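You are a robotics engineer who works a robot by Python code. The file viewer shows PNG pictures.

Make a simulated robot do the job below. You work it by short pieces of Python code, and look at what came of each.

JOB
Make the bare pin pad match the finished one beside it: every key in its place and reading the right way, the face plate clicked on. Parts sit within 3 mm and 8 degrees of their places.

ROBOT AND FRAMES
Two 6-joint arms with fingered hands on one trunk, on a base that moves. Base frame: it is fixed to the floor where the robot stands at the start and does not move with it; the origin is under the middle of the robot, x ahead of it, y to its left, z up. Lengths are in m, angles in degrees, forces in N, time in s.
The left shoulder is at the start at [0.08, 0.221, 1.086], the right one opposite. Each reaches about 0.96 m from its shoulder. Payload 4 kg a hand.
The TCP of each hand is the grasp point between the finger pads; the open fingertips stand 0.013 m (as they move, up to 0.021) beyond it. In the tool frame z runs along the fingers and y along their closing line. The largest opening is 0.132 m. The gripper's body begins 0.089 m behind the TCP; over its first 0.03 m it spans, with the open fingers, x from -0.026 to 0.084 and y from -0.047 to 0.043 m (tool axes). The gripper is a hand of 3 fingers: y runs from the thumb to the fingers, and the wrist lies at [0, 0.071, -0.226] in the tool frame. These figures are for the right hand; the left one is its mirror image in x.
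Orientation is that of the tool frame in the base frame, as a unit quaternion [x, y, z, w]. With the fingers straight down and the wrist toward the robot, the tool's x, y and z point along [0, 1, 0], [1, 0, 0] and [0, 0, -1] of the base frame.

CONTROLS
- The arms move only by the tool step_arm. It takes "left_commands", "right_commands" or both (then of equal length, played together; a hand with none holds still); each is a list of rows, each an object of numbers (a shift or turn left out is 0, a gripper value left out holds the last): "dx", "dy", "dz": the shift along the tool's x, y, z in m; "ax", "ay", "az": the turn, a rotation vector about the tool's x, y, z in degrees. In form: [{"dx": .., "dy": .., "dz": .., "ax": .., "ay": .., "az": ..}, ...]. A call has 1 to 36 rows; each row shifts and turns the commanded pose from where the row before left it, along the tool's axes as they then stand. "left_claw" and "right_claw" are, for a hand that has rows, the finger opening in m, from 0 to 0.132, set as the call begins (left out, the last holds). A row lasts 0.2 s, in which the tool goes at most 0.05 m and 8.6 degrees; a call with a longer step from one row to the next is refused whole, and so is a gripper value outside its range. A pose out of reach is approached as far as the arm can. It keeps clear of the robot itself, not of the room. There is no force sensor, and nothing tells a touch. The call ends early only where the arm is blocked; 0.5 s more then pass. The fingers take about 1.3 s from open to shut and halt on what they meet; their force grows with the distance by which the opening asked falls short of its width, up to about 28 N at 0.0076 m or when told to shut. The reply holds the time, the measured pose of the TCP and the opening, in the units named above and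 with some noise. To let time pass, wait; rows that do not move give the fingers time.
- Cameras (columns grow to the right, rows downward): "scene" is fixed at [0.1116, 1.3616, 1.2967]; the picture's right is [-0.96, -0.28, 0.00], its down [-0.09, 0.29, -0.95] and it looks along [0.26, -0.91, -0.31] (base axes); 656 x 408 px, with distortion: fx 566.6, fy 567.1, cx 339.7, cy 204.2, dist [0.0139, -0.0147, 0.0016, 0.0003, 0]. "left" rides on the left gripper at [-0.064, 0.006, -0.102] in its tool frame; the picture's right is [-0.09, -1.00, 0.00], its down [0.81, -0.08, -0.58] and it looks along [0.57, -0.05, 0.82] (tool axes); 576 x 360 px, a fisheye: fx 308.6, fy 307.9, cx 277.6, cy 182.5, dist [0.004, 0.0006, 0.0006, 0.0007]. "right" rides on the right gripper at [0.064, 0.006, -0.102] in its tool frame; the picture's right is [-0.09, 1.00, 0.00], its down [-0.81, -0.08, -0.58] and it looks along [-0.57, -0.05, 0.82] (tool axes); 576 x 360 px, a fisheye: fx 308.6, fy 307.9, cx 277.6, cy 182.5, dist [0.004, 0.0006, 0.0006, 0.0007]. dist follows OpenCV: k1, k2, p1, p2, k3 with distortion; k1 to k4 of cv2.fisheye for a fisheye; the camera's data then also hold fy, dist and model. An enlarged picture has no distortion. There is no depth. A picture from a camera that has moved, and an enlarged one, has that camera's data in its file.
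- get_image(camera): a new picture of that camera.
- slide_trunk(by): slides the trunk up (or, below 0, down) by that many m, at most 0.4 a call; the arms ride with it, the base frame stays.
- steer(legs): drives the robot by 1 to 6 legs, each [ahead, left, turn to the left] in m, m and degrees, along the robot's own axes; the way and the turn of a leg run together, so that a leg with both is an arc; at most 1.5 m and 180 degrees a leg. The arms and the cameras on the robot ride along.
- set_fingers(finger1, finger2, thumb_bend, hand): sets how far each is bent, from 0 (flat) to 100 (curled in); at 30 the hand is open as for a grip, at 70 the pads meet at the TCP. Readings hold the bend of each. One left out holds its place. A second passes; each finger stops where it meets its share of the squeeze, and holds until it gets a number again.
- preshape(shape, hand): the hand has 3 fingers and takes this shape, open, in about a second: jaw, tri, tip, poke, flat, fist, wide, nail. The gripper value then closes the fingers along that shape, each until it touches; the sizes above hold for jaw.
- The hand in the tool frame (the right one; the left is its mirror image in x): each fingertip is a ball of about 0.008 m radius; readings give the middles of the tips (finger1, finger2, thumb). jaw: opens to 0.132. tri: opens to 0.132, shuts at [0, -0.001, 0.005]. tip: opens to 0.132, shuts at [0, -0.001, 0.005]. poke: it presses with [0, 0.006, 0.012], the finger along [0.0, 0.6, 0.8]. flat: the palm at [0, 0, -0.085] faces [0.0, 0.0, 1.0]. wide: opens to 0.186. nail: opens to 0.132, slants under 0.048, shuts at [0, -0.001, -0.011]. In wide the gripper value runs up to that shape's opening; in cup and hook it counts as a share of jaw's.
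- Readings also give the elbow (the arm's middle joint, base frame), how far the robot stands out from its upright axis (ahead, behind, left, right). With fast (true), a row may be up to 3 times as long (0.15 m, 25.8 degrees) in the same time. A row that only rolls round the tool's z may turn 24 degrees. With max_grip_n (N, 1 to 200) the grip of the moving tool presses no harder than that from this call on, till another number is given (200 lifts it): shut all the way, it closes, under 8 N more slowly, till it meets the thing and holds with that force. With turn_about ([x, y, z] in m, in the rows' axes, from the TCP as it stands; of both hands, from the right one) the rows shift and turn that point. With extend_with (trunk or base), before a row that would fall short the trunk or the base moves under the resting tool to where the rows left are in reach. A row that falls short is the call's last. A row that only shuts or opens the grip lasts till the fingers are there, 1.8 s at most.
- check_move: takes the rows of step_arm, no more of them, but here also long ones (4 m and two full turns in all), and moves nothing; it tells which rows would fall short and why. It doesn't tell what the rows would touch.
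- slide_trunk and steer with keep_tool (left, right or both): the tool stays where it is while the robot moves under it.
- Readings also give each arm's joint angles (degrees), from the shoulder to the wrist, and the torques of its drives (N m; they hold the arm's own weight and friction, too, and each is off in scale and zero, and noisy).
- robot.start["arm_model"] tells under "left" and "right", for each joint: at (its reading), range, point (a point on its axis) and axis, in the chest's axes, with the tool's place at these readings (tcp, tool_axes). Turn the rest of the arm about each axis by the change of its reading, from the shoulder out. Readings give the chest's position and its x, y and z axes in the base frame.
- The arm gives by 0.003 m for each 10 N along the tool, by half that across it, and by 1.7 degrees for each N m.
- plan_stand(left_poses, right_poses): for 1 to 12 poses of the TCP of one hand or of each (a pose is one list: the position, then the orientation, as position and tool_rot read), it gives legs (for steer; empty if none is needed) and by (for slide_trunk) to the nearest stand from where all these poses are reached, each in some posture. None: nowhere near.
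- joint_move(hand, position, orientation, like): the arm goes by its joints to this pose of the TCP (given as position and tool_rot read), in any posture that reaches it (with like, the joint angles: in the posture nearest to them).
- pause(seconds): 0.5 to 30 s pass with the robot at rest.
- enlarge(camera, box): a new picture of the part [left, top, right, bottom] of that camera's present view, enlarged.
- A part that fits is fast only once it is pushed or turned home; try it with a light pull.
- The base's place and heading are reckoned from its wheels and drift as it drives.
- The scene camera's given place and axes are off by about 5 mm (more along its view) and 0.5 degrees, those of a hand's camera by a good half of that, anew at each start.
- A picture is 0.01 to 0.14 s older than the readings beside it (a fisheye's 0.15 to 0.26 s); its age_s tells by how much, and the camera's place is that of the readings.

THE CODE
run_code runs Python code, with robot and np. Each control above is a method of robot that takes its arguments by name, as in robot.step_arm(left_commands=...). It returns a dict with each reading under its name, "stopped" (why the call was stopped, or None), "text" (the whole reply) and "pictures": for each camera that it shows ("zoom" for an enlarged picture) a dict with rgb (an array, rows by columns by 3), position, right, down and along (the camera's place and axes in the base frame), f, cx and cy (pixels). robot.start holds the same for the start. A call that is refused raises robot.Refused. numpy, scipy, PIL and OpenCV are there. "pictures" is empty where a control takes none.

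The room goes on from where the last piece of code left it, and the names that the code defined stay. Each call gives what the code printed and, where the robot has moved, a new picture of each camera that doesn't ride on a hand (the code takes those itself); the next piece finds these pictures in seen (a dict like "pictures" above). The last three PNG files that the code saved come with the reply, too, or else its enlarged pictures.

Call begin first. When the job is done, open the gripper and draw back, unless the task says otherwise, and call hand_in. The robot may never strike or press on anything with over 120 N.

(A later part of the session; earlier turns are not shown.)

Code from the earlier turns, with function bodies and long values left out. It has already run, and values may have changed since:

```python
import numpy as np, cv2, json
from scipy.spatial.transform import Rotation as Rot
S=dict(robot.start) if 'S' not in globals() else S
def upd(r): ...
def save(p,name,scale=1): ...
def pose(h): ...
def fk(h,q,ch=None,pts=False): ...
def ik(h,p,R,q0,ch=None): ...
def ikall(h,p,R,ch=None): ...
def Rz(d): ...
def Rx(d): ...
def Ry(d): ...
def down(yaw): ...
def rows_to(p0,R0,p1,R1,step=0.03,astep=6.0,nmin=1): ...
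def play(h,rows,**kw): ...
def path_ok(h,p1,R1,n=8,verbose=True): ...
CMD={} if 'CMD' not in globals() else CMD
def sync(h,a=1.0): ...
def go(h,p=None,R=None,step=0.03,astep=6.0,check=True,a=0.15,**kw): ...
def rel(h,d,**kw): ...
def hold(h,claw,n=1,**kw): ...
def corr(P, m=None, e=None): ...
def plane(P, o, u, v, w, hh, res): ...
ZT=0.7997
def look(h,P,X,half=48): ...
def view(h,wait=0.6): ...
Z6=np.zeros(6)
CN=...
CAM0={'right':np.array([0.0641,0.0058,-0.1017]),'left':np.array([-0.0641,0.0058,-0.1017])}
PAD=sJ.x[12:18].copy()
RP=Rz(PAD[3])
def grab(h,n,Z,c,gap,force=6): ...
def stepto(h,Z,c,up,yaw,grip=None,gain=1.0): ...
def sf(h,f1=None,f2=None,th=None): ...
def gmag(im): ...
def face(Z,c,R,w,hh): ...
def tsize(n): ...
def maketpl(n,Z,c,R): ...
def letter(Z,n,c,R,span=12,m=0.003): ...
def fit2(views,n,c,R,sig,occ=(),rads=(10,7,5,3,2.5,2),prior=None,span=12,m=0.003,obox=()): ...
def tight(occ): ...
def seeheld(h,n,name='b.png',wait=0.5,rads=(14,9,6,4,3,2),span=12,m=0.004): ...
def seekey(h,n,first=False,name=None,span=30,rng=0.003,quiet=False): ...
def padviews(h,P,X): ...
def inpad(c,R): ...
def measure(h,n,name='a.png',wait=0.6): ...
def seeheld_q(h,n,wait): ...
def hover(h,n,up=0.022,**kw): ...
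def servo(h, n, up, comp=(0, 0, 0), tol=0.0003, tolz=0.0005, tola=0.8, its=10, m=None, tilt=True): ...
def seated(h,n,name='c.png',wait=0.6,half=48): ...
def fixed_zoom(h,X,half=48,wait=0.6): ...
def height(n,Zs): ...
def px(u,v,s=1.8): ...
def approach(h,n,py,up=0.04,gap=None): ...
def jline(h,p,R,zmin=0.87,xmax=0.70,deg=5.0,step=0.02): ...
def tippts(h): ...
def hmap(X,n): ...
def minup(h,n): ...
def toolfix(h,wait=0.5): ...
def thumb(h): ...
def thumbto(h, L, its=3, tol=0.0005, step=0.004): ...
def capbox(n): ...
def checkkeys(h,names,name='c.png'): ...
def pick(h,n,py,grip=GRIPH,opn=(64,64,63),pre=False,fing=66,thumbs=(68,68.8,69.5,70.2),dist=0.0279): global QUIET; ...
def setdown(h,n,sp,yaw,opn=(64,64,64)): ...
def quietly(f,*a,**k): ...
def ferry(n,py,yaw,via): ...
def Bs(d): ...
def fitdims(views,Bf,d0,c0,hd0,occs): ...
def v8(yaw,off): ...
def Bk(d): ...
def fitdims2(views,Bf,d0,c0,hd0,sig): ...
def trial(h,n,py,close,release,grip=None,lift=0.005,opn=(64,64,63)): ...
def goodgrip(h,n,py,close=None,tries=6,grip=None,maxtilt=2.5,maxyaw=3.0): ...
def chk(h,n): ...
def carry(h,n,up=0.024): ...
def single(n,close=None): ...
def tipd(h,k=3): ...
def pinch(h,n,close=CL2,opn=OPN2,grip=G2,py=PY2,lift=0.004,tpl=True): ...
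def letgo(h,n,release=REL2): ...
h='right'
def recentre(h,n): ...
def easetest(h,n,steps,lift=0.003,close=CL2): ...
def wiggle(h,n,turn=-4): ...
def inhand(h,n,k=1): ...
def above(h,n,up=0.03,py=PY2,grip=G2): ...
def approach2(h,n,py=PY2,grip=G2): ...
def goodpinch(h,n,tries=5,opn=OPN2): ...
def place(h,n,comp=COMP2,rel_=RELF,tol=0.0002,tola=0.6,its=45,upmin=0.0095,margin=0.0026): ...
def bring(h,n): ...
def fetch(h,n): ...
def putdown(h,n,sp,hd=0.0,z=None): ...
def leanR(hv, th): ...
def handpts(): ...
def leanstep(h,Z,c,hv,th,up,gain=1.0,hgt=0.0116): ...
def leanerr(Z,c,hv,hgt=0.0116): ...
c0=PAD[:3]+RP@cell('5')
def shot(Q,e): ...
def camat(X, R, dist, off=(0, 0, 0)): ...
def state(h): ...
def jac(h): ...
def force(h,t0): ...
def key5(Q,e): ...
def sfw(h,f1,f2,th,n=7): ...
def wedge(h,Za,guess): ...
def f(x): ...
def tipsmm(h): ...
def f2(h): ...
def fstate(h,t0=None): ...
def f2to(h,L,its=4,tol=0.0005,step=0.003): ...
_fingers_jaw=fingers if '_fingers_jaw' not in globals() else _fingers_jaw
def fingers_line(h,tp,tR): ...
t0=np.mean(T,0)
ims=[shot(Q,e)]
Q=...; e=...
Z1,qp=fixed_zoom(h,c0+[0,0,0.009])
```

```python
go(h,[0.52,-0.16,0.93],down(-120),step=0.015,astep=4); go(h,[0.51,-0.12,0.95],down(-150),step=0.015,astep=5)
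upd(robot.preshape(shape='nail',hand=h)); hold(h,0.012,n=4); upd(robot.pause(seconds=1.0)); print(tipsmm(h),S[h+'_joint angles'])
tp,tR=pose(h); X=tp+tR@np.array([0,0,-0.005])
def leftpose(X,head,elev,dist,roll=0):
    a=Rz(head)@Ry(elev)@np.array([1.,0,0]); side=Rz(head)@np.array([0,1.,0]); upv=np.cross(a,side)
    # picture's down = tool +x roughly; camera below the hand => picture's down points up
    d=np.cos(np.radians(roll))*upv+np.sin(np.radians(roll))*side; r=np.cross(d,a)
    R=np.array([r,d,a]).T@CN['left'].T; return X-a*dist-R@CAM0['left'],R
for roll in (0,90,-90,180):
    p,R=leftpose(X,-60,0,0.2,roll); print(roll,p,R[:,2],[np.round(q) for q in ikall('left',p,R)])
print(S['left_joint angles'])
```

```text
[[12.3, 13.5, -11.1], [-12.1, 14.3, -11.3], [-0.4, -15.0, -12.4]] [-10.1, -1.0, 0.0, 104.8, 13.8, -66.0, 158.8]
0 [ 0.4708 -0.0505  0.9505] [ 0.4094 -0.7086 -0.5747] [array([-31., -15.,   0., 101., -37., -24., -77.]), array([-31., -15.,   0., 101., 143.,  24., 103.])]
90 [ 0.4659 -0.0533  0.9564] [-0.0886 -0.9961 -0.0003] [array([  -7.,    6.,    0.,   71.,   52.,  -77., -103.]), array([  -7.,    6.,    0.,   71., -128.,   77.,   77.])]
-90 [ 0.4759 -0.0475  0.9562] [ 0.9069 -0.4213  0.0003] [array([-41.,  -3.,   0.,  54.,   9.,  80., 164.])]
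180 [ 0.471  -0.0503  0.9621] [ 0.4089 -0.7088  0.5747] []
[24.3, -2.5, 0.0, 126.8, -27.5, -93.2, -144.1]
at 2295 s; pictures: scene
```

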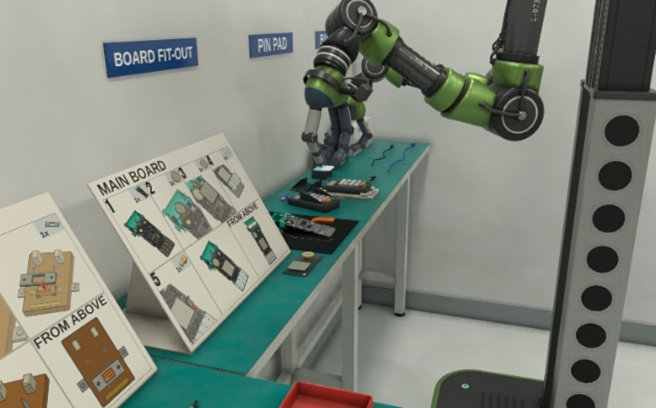

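```python
L='left'; LPARK=(CMD[L][0].copy(),CMD[L][1].copy())
upd(robot.preshape(shape='jaw',hand=L)); hold(L,0.132,n=2)
p,R=leftpose(X,-60,0,0.2,0)
go(L,[0.40,0.15,1.02],R,step=0.025,astep=5); go(L,p+[-0.03,0.05,0.0],R,step=0.02); go(L,p,R,step=0.01)
PL=view(L,0.7); save(PL,'a.png',1.5); ZL=look(L,PL,X,48); save((255*(ZL['rgb']/255.)**0.6),'b.png',1.6); print(S['left_joint angles'])
```

```text
path fails at 1.0 [  17.  -32.    0.  125.   48.  -41. -172.]
Traceback (most recent call last):
  File "code161", line 4, in <module>
    go(L,[0.40,0.15,1.02],R,step=0.025,astep=5); go(L,p+[-0.03,0.05,0.0],R,step=0.02); go(L,p,R,step=0.01)
    ~~^^^^^^^^^^^^^^^^^^^^^^^^^^^^^^^^^^^^^^^^^
RuntimeError: unreachable
at 2296 s; pictures: scene
```

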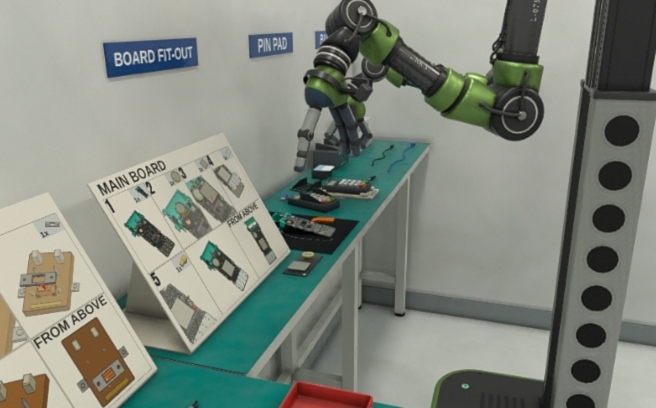

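```python
def jpath(h,q1,other=None,do=True,zmin=0.87,step=0.025,deg=6.0,dmin=0.07):
    p0,R0=CMD[h]; q0,e=ik(h,p0,R0,S[h+'_joint angles']); n=4
    while True:
        W=[fk(h,q0+(q1-q0)*s) for s in np.linspace(0,1,n+1)]
        if all(np.linalg.norm(a[0]-b[0])<step and np.degrees(np.linalg.norm(Rot.from_matrix(a[1].T@b[1]).as_rotvec()))<deg for a,b in zip(W,W[1:])): break
        n+=2
    def hp(h,p,R,gap):
        s=1 if h=='right' else -1
        return p+np.array([[0,gap,0.01],[0,-gap,0.01],[0,gap,-0.04],[0,-gap,-0.04],[0.07*s,0,-0.1],[0,0,-0.1],[0,0.03,-0.17],[0,0.071,-0.226]])@R.T
    pts=np.vstack([hp(h,a,b,S[h+'_finger_gap']/2+0.015) for a,b in W]); o='left' if h=='right' else 'right'; op=hp(o,*pose(o),S[o+'_finger_gap']/2+0.015)
    dm=np.linalg.norm(pts[:,None]-op[None],axis=2).min(); print('jpath',n,'lo',pts.min(0),'hi',pts.max(0),'to other hand %.3f'%dm)
    if not do: return
    assert pts[:,2].min()>zmin and pts[:,0].max()<0.6 and dm>dmin
    W[0]=(p0,R0); rows=[]
    for a,b in zip(W,W[1:]): rows+=rows_to(a[0],a[1],b[0],b[1],0.045,8)
    r=play(h,rows)
    if r['stopped']: sync(h); raise RuntimeError('stopped')
    CMD[h]=(W[-1][0],W[-1][1].copy()); sync(h,0.15)
QPARK=np.array(S['left_joint angles'],float)
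q1,e=ik(L,p+[-0.025,0.045,0.01],R,[-31,-15,0,101,-37,-24,-77]); print(q1,e)
jpath(L,q1,do=False)
```

```text
[-25.2102 -22.1733   0.     108.1801 -24.4352 -21.0713 -91.0733] 1.702342797156934e-11
jpath 22 lo [ 0.2901 -0.0491  0.9482] hi [0.5796 0.4978 1.293 ] to other hand 0.135
at 2296 s; pictures: none, as the robot has not moved
```

```python
jpath(L,q1); go(L,p,R,step=0.01)
PL=view(L,0.7); save(PL,'a.png',1.5); ZL=look(L,PL,X,48); save((255*(ZL['rgb']/255.)**0.6),'b.png',1.6); print(S['left_joint angles'])
```

```text
jpath 22 lo [ 0.2901 -0.0491  0.9482] hi [0.5796 0.4978 1.293 ] to other hand 0.135
[-31.7, -15.4, 0.0, 101.5, -37.5, -24.5, -76.0]
at 2304 s; pictures: scene, a.png, b.png
```

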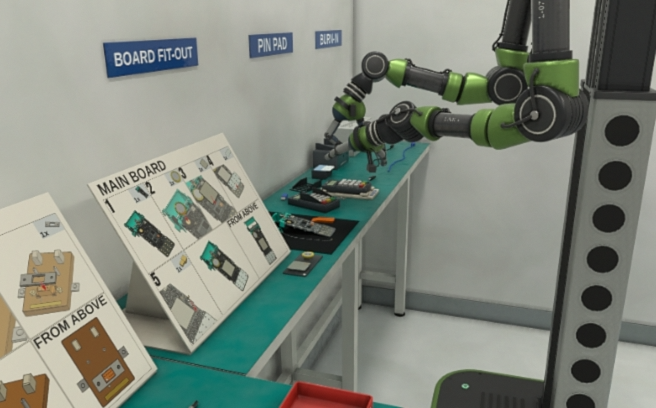

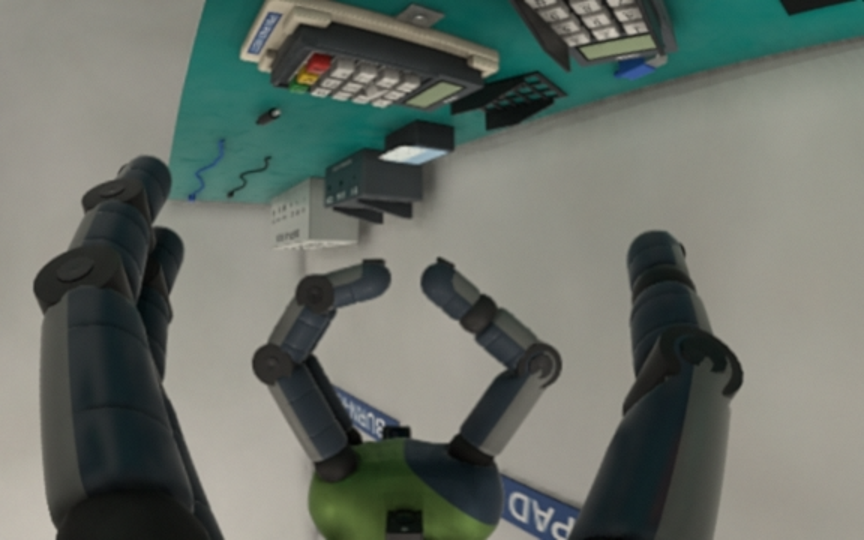

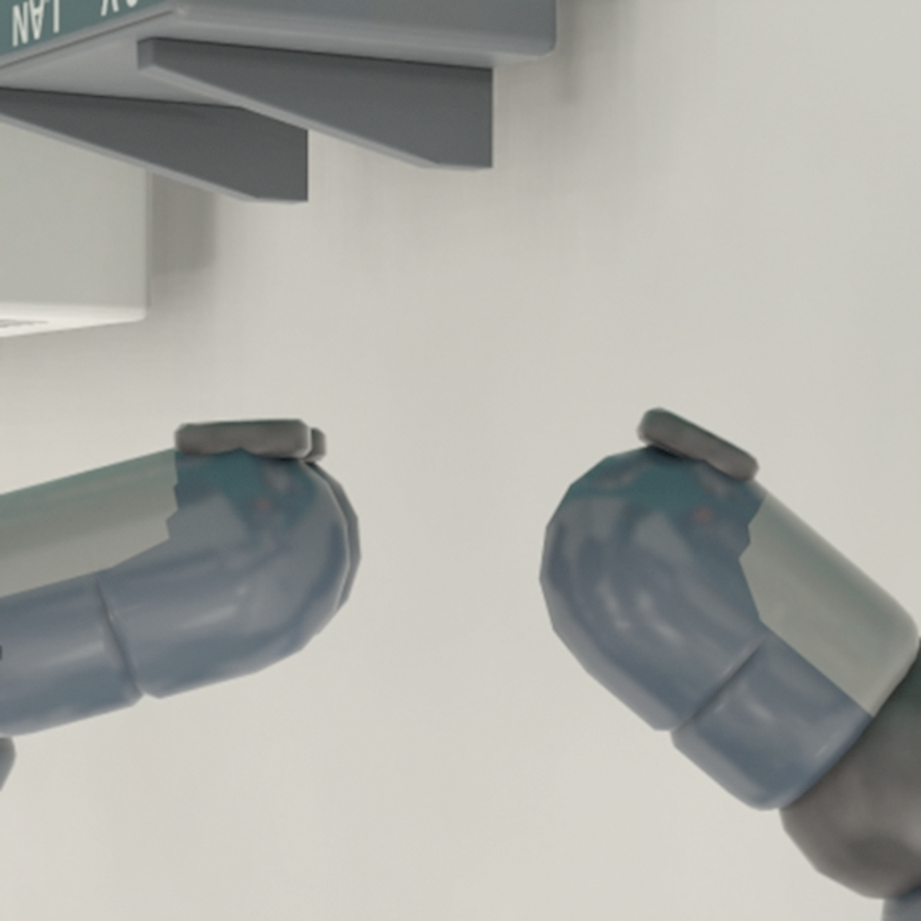

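```python
Rr=Rz(-60)@Ry(55)@Rz(60)@down(-150); pr=X-Rr@np.array([0,0,-0.005]); print(Rr[:,2],path_ok(h,pr,Rr))
go(h,pr,Rr,step=0.01,astep=4)
PL=view(L,0.7); ZL2=look(L,PL,X,48); save((255*(ZL2['rgb']/255.)**0.6),'a.png',1.6)
tp,tR=pose(h); im=plane(ZL2,tp+tR@np.array([0,0,-0.0025]),tR[:,1],tR[:,0],0.06,0.05,0.00006); save((255*(im/255.)**0.6),'b.png'); print(tipsmm(h),S[h+'_joint angles'])
```

```text
[-0.4096  0.7094 -0.5736] True
[[12.3, 13.5, -11.1], [-12.1, 14.3, -11.3], [-0.4, -15.0, -12.4]] [11.2, 14.6, 0.0, 69.9, 64.2, -83.7, 152.7]
at 2308 s; pictures: scene, a.png, b.png
```

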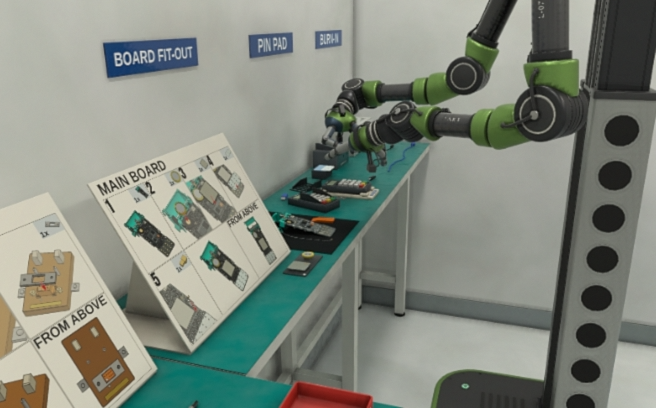

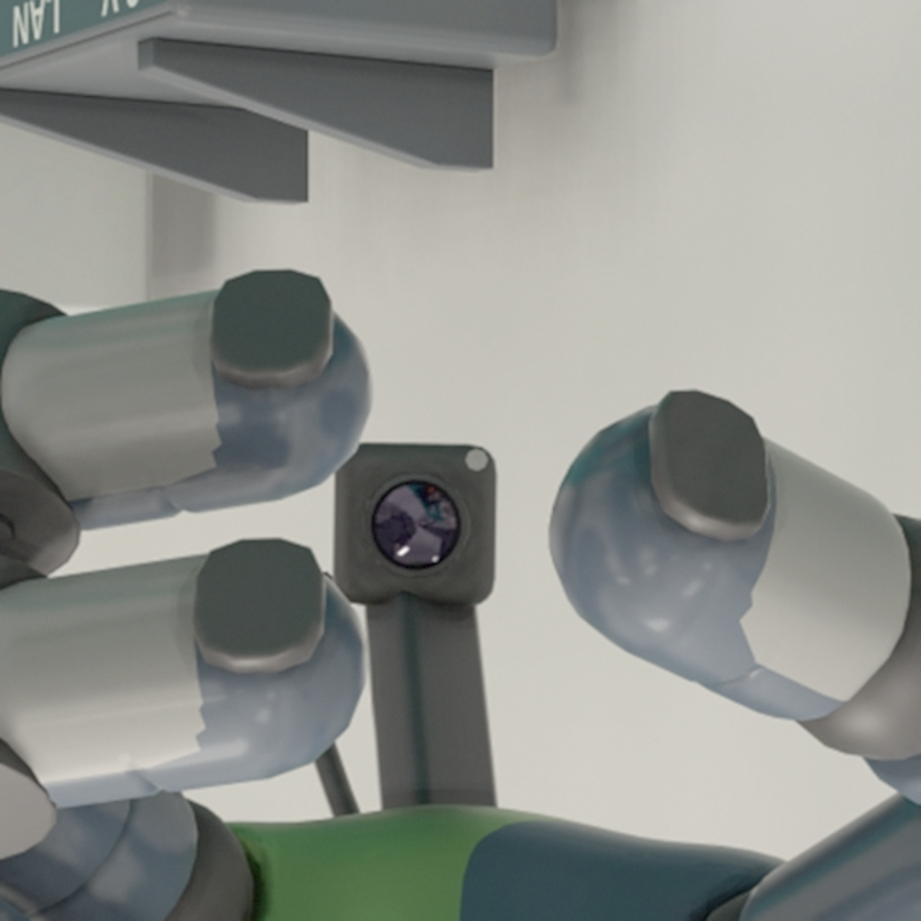

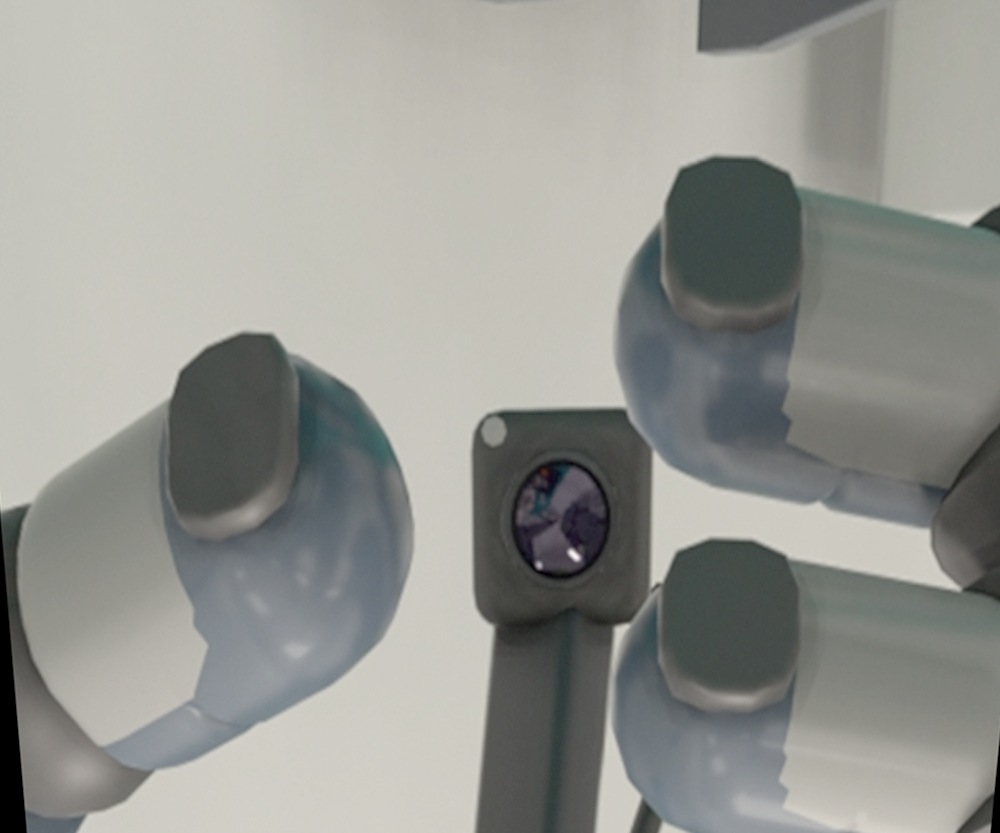

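```python
go(h,X-down(-150)@np.array([0,0,-0.005]),down(-150),step=0.01,astep=4)
ims=[]
for g_ in (0.008,0.0025,0.0):
    hold(h,g_,n=3,max_grip_n=5); upd(robot.pause(seconds=1.5)); print(g_,S[h+'_finger_gap'],S[h+'_bend'],tipsmm(h))
    PL=view(L,0.5); ZL=look(L,PL,X,48); tp,tR=pose(h)
    im=plane(ZL,tp+tR@np.array([-0.006,0,-0.007]),-tR[:,1],-tR[:,2],0.05,0.022,0.00005); im=np.ascontiguousarray((255*(im/255.)**0.6).astype(np.uint8))
    for k in range(-24,25): cv2.line(im,(500+20*k,0),(500+20*k,14 if k%5==0 else 6),(255,0,0),1)
    for k in range(-10,11): cv2.line(im,(0,220+20*k),(14 if (k-7)%5==0 else 6,220+20*k),(255,0,0),1)
    ims.append(im)
save(np.vstack(ims),'a.png')
```

```text
0.008 0.0073 [72.0, 73.0, 55.0] [[12.5, 12.3, -10.4], [-12.5, 11.8, -11.1], [-0.2, -12.2, -11.7]]
0.0025 0.0 [76.0, 76.0, 61.0] [[11.8, 4.5, -11.0], [-11.9, 4.2, -10.5], [-0.2, -5.2, -14.0]]
0.0 0.0 [76.0, 76.0, 61.0] [[11.8, 4.5, -11.0], [-11.9, 4.2, -10.5], [-0.2, -5.2, -14.0]]
at 2325 s; pictures: scene, a.png
```

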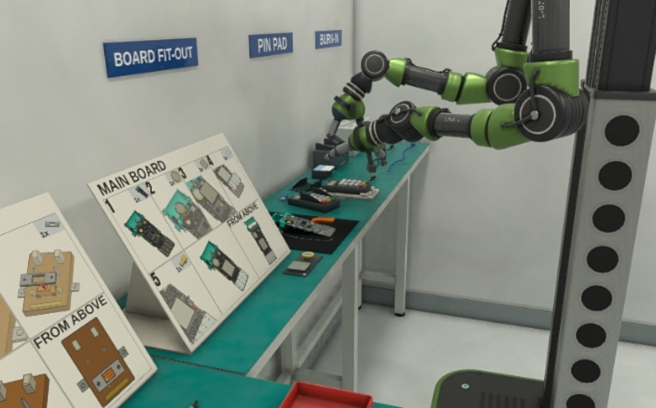

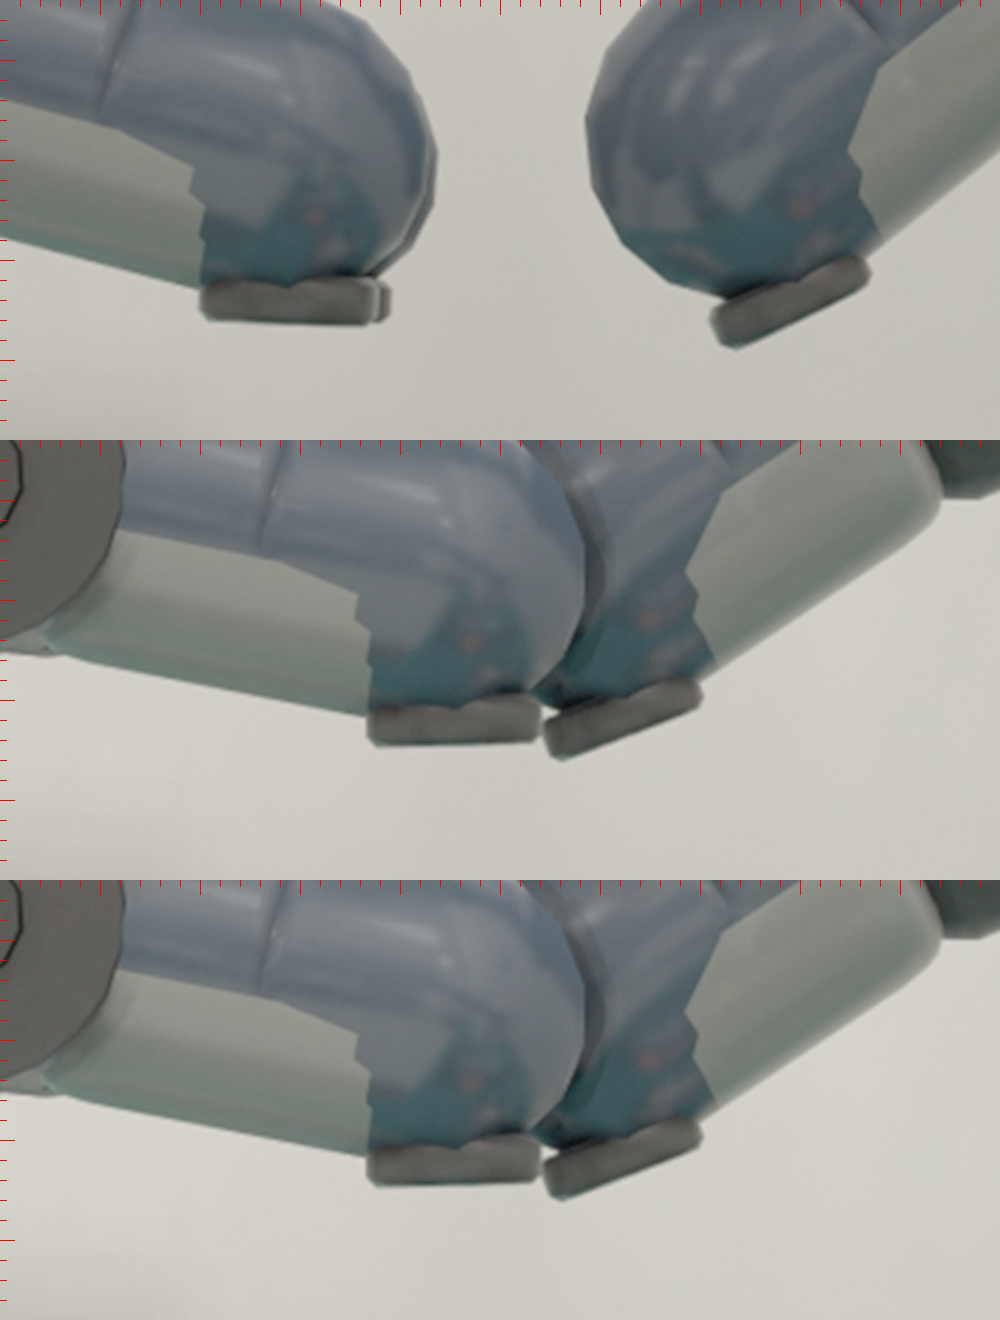

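```python
src='''
def ptto(h,pt,L,its=5,tol=0.0004,step=0.003):
    # bring the tool point pt to L (pad frame)
    for it in range(its+1):
        Q,e,qp=toolfix(h); cur=RP.T@(Q['tp']+Q['tR']@pt-PAD[:3]); err=np.array(L)-cur
        if np.abs(err).max()<tol or it==its: break
        rel(h,RP@err*(1 if np.linalg.norm(err)>0.002 else 0.7),step=step)
    print('  point at',np.round(cur*1e3,2),'looks',it+1,'lag z %.1f'%((CMD[h][0]-Q['tp'])[2]*1e3),qp['inl'],qp['n']); return Q,e
'''
open('lib20.py','a').write(src); exec(src)
NP=np.array([-0.00635,-0.0016,-0.002])     # middle between the nail corners, at the finger nail's underside
hold(h,0.016,n=3); hold(h,0.0108,n=3); upd(robot.pause(seconds=1.0)); print(tipsmm(h),S[h+'_finger_gap'])
R=RP@down(-75)@Rx(1.5); print('thumb side higher by',(R@np.array([0,-0.013,0]))[2]*1e3)
go(h,[0.53,-0.19,0.92],down(-110),step=0.015,astep=5)
go(h,PAD[:3]+RP@np.array([0.0167,0,0.035])-R@NP,R,step=0.01,astep=4)
ptto(h,NP,(0.0167,0,0.024),tol=0.0008); Q,e=ptto(h,NP,(0.0167,0,0.018),tol=0.0006)
PL=view(L,0.5); ZL=look(L,PL,c0+[0,0,0.014],48); save((255*(ZL['rgb'][::-1,::-1]/255.)**0.6),'b.png',1.5)
save(shot(Q,e),'a.png',1.5)
```

```text
[[11.4, 13.4, -11.3], [-12.5, 13.1, -10.9], [0.5, -15.6, -12.0]] 0.0109
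thumb side higher by 0.3403003280023509
  point at [16.19  0.07 24.16] looks 3 lag z -0.5 1.0 212
  point at [16.67 -0.22 17.43] looks 4 lag z -1.7 1.0 222
at 2341 s; pictures: scene, b.png, a.png
```

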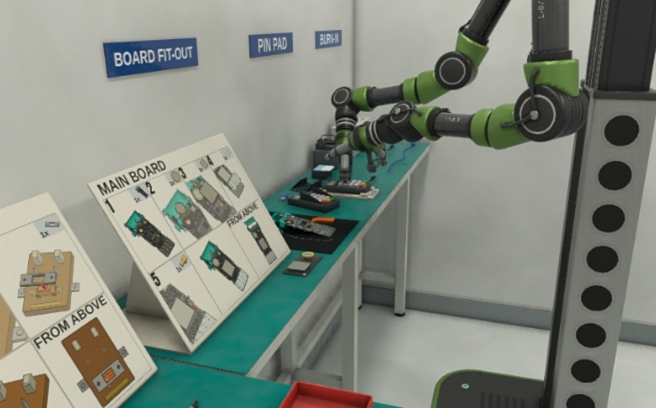

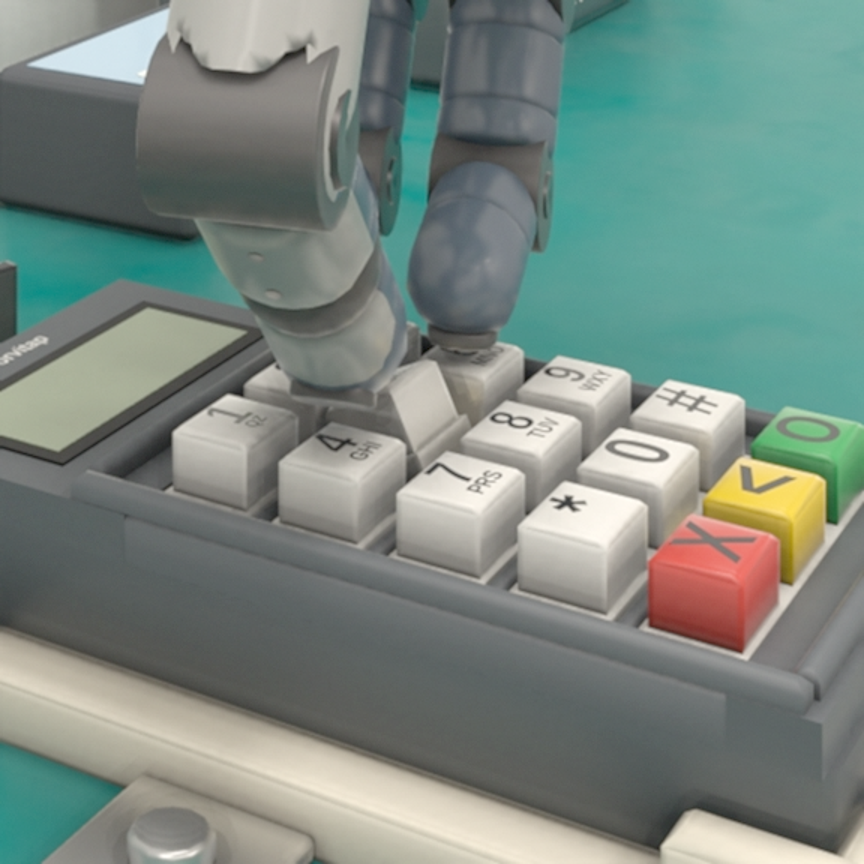

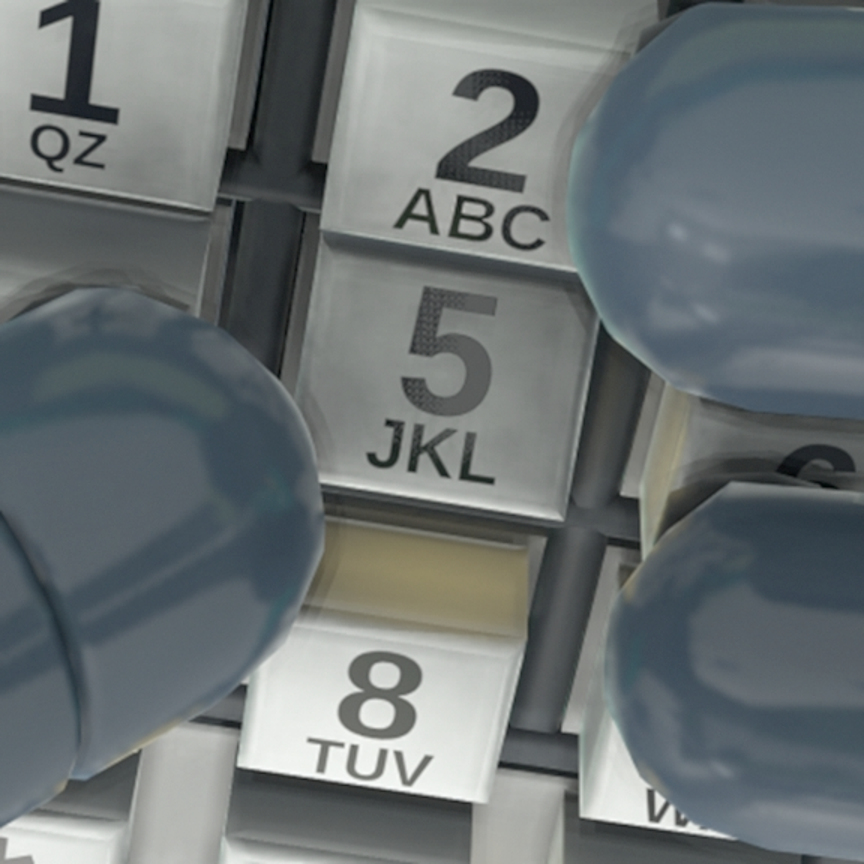

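```python
def lshot(name=None,dz=0.014):
    PL=view(L,0.4); ZL=look(L,PL,c0+[0,0,dz],30); im=(255*(ZL['rgb'][::-1,::-1]/255.)**0.6)
    if name: save(im,name,1.5)
    return im
ptto(h,NP,(0.0167,0,0.015),tol=0.0005,step=0.0015); Q,e=ptto(h,NP,(0.0167,0,0.0132),tol=0.00035,its=7,step=0.001)
lshot('b.png'); save(shot(Q,e),'a.png',1.5); print(tipsmm(h))
```

```text
point at [16.24 -0.23 14.62] looks 4 lag z -1.9 1.0 222
  point at [16.81 -0.31 13.43] looks 7 lag z -3.4 1.0 227
Traceback (most recent call last):
  File "code167", line 6, in <module>
    lshot('b.png'); save(shot(Q,e),'a.png',1.5); print(tipsmm(h))
    ~~~~~^^^^^^^^^
  File "code167", line 2, in lshot
    PL=view(L,0.4); ZL=look(L,PL,c0+[0,0,dz],30); im=(255*(ZL['rgb'][::-1,::-1]/255.)**0.6)
Refused: 0.4 is not a number from 0.5 to 30
at 2351 s; pictures: scene, 5946_zoom.png, 5947_zoom.png, 5948_zoom.png
```

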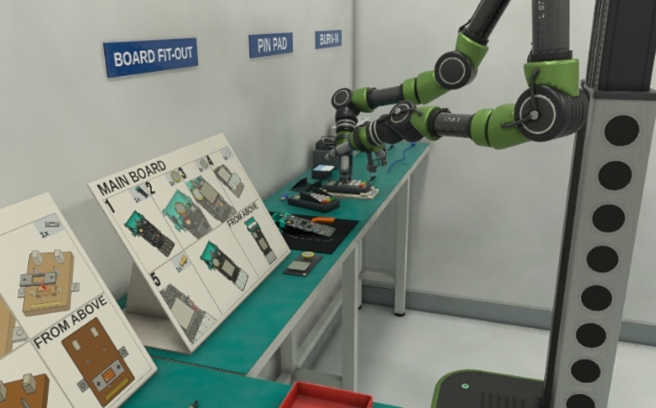

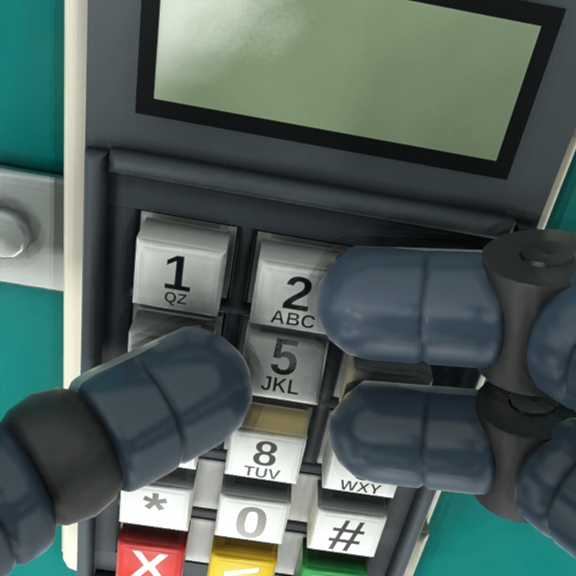

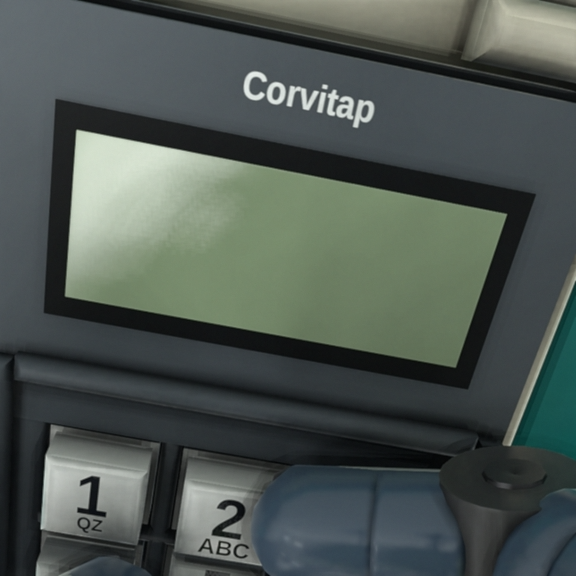

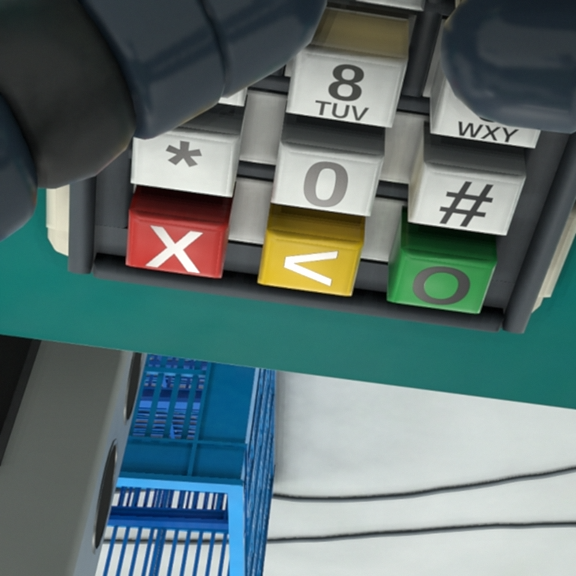

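```python
def lshot(name=None,dz=0.014):
    PL=view(L,0.5); ZL=look(L,PL,c0+[0,0,dz],30); im=(255*(ZL['rgb'][::-1,::-1]/255.)**0.6)
    if name: save(im,name,1.5)
    return im
i0=lshot(); print(tipsmm(h))
hold(h,0.0,n=1,max_grip_n=5); upd(robot.pause(seconds=1.5)); print(tipsmm(h),S[h+'_finger_gap'])
i1=lshot(); save(np.hstack([i0,i1]),'b.png',1.2)
Q,e=ptto(h,NP,(0,0,0),its=0); save(shot(Q,e),'a.png',1.5)
```

```text
[[11.8, 12.6, -10.6], [-11.6, 12.7, -10.9], [-0.9, -13.8, -11.5]]
[[12.5, 5.9, -12.0], [-11.7, 10.9, -10.5], [0.9, -9.9, -11.5]] 0.0023
  point at [15.87  1.23 13.05] looks 1 lag z -3.0 1.0 224
at 2355 s; pictures: scene, b.png, a.png
```

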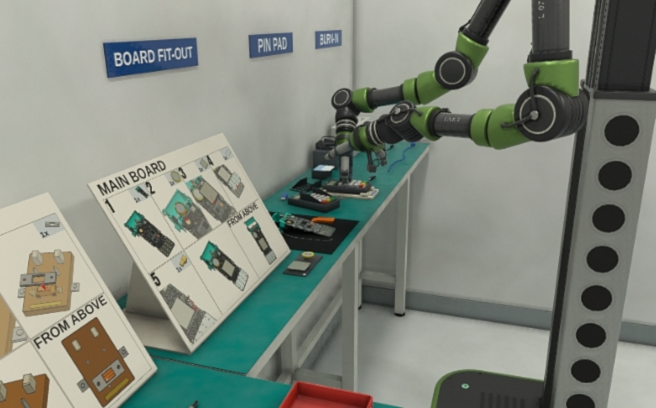

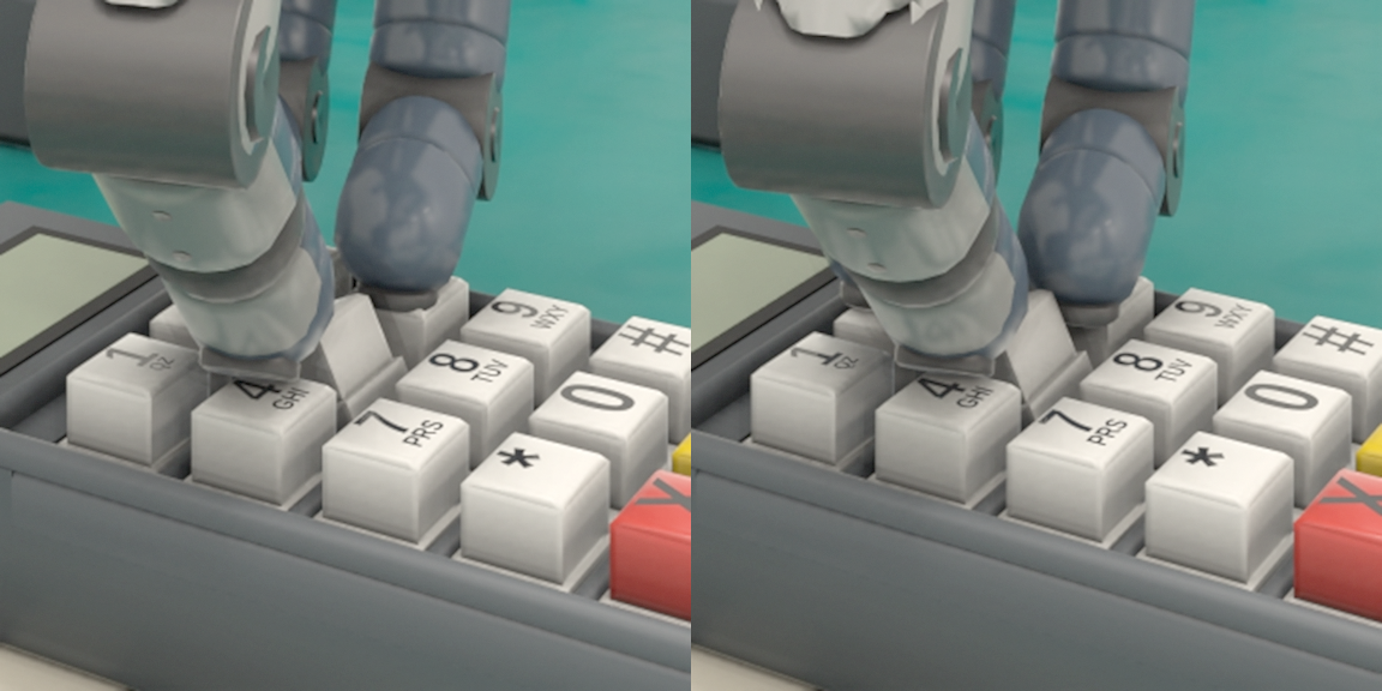

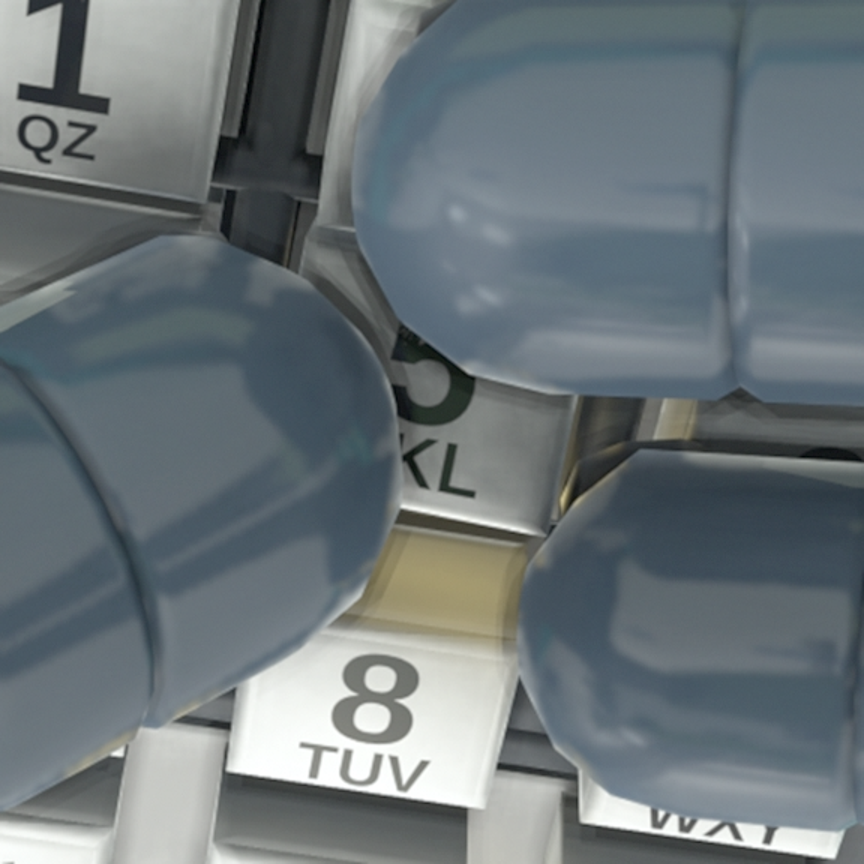

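```python
ims=[]
for d in (0.003,0.002,0.002):
    rel(h,[0,0,d],step=0.0007); ims.append(lshot()); Q,e=ptto(h,NP,(0,0,0),its=0); print(tipsmm(h))
save(np.hstack(ims),'b.png',0.9); save(shot(Q,e),'a.png',1.5)
```

```text
point at [15.74  1.03 14.83] looks 1 lag z -1.8 1.0 220
[[12.5, 5.9, -12.0], [-12.0, 11.1, -9.8], [0.9, -9.9, -11.5]]
  point at [15.43  1.33 15.63] looks 1 lag z -0.6 1.0 218
[[12.5, 5.9, -12.0], [-11.6, 10.1, -11.9], [0.4, -10.2, -11.7]]
  point at [15.8   1.03 18.68] looks 1 lag z -1.7 1.0 216
[[12.5, 5.2, -11.3], [-11.7, 11.0, -10.1], [0.4, -10.2, -11.7]]
at 2362 s; pictures: scene, b.png, a.png
```

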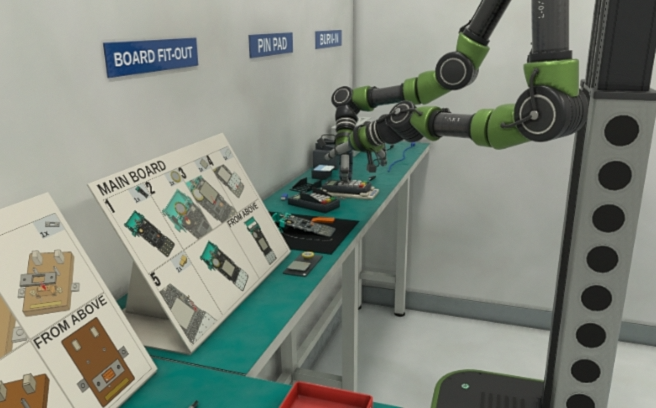

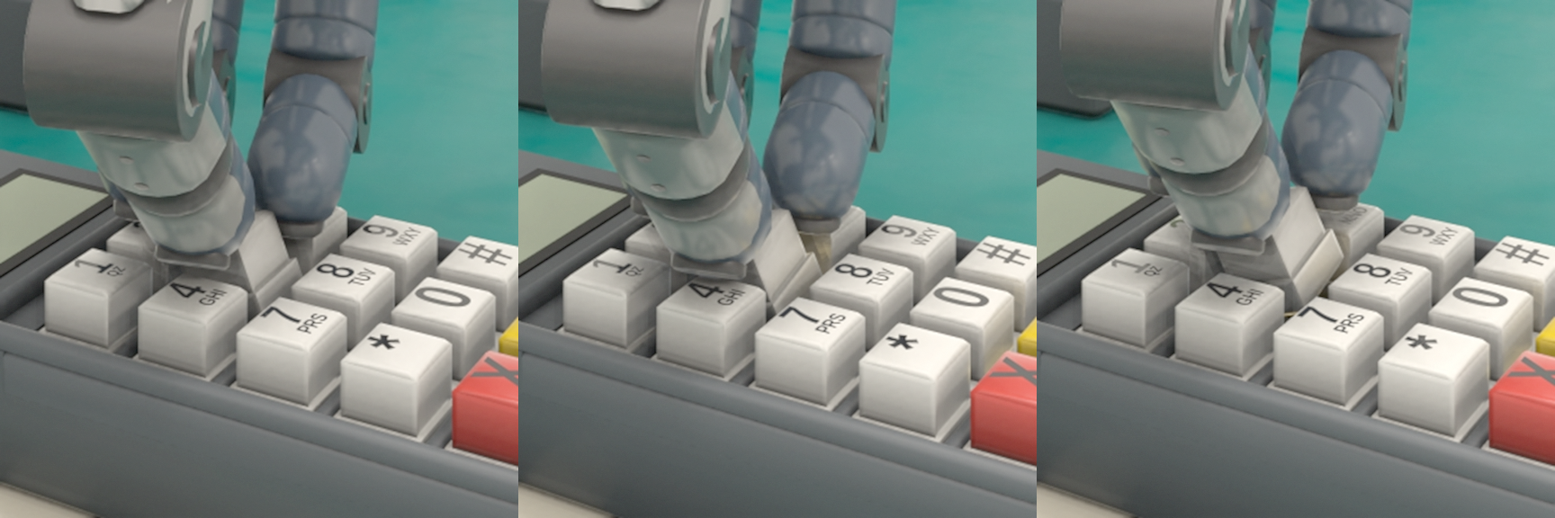

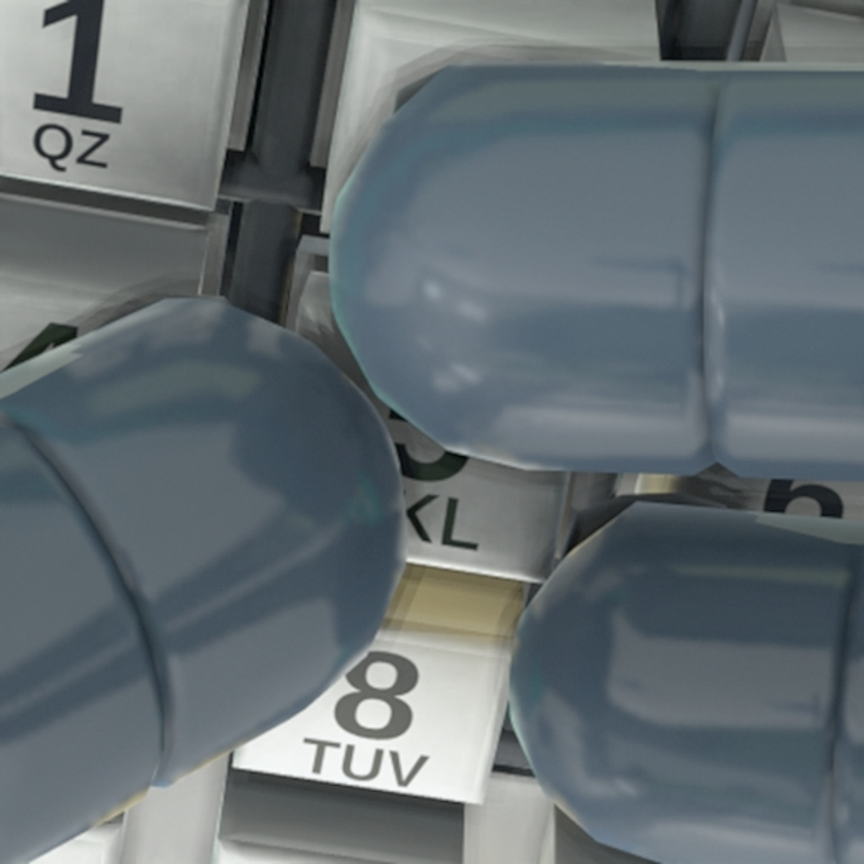

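```python
ims=[]
for d,dz in ((0.005,0.016),(0.008,0.022)):
    rel(h,[-0.0005,0,d],step=0.001); ims.append(lshot(dz=dz)); Q,e=ptto(h,NP,(0,0,0),its=0); print(tipsmm(h))
save(np.hstack(ims),'b.png',1.2); Zr=corr(look(h,Q,Q['tp']+Q['tR']@NP,48),Z6,e); save((255*(Zr['rgb']/255.)**0.7),'a.png',1.5)
```

```text
point at [14.31  1.17 23.46] looks 1 lag z -1.4 1.0 208
[[12.5, 5.2, -11.3], [-12.1, 10.0, -9.9], [0.4, -10.2, -11.7]]
  point at [14.49  1.11 31.25] looks 1 lag z -1.2 1.0 206
[[12.5, 5.2, -11.3], [-12.1, 10.0, -9.9], [0.4, -10.2, -11.7]]
at 2368 s; pictures: scene, b.png, a.png
```

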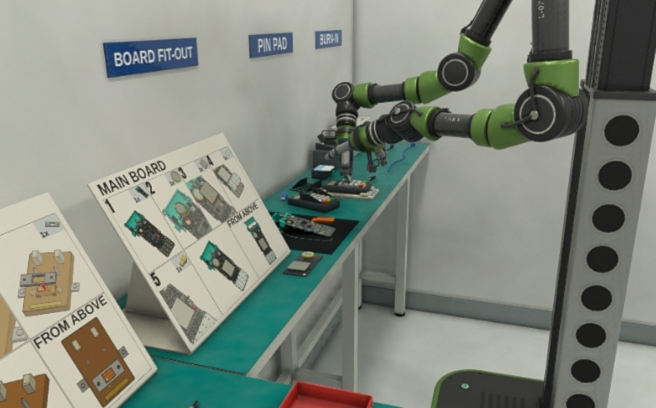

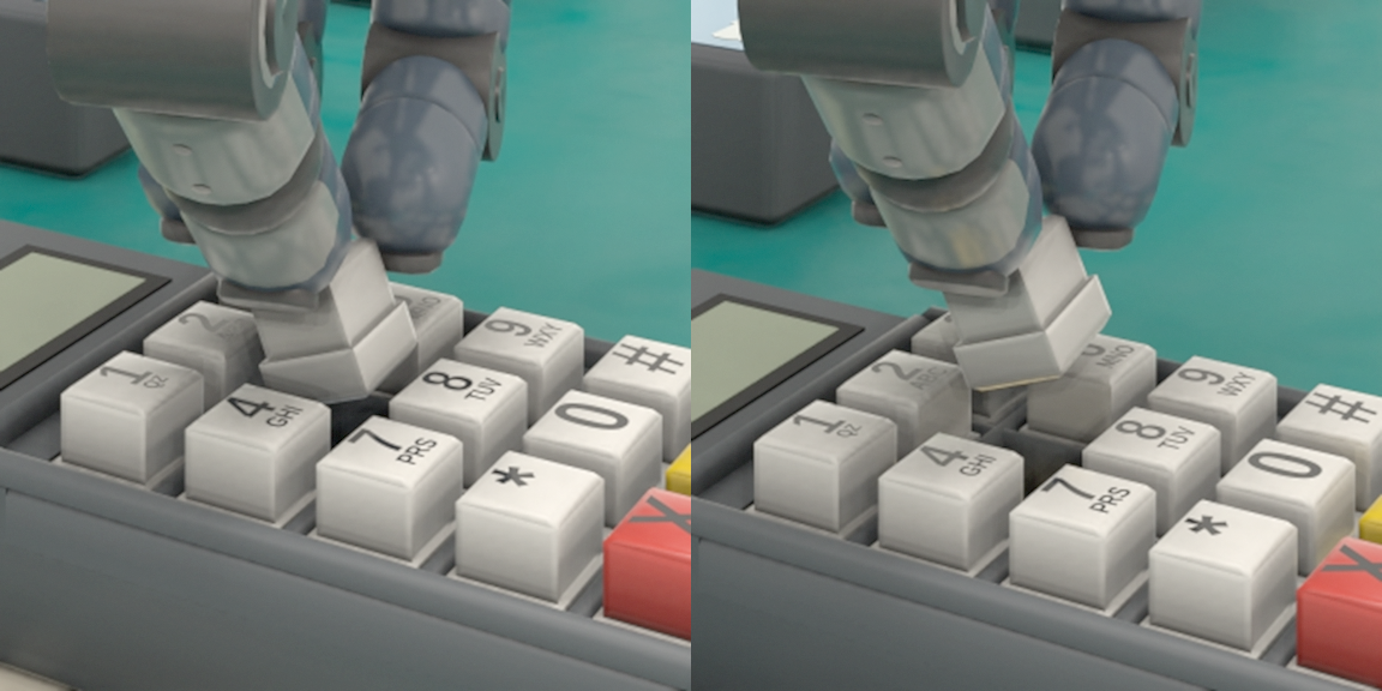

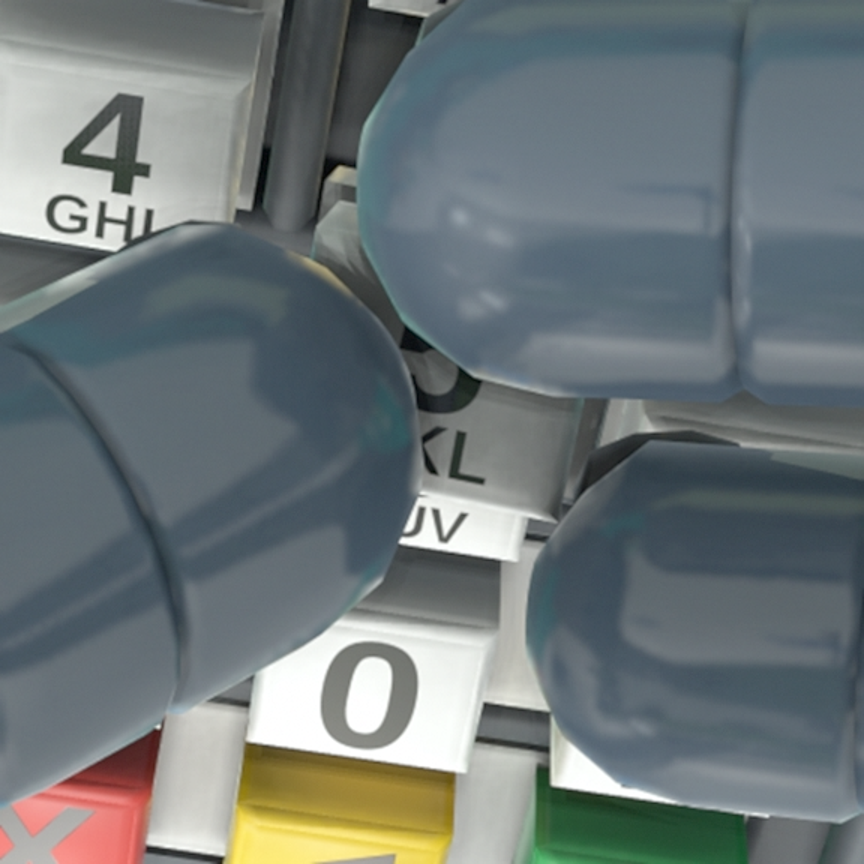

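```python
R=CMD[h][1]; z=CMD[h][0][2]+0.002
sp=np.array([0.472,-0.322])
go(h,np.r_[(np.r_[0.53,-0.30,0]-R@NP)[:2],z],step=0.005,a=0); go(h,np.r_[(np.r_[sp,0]-R@NP)[:2],z],step=0.005)
go(h,np.r_[sp,ZT+0.022]-R@NP,step=0.004); P=view(h,0.5); Zr=look(h,P,P['tp']+P['tR']@NP,48); save((255*(Zr['rgb']/255.)**0.7),'a.png',1.2)
zs=[(P['tp']+P['tR']@NP)[2]-ZT]; rel(h,[0,0,0.0135-zs[0]],step=0.0015); tp,tR=pose(h); print(zs,(tp+tR@NP)[2]-ZT,tipsmm(h))
P=view(h,0.5); Zr=look(h,P,P['tp']+P['tR']@NP,48); save((255*(Zr['rgb']/255.)**0.7),'b.png',1.2)
```

```text
[np.float64(0.02266495647415545)] 0.014121488205154908 [[12.5, 5.2, -11.3], [-12.1, 10.0, -9.9], [0.4, -10.2, -11.7]]
at 2379 s; pictures: scene, a.png, b.png
```

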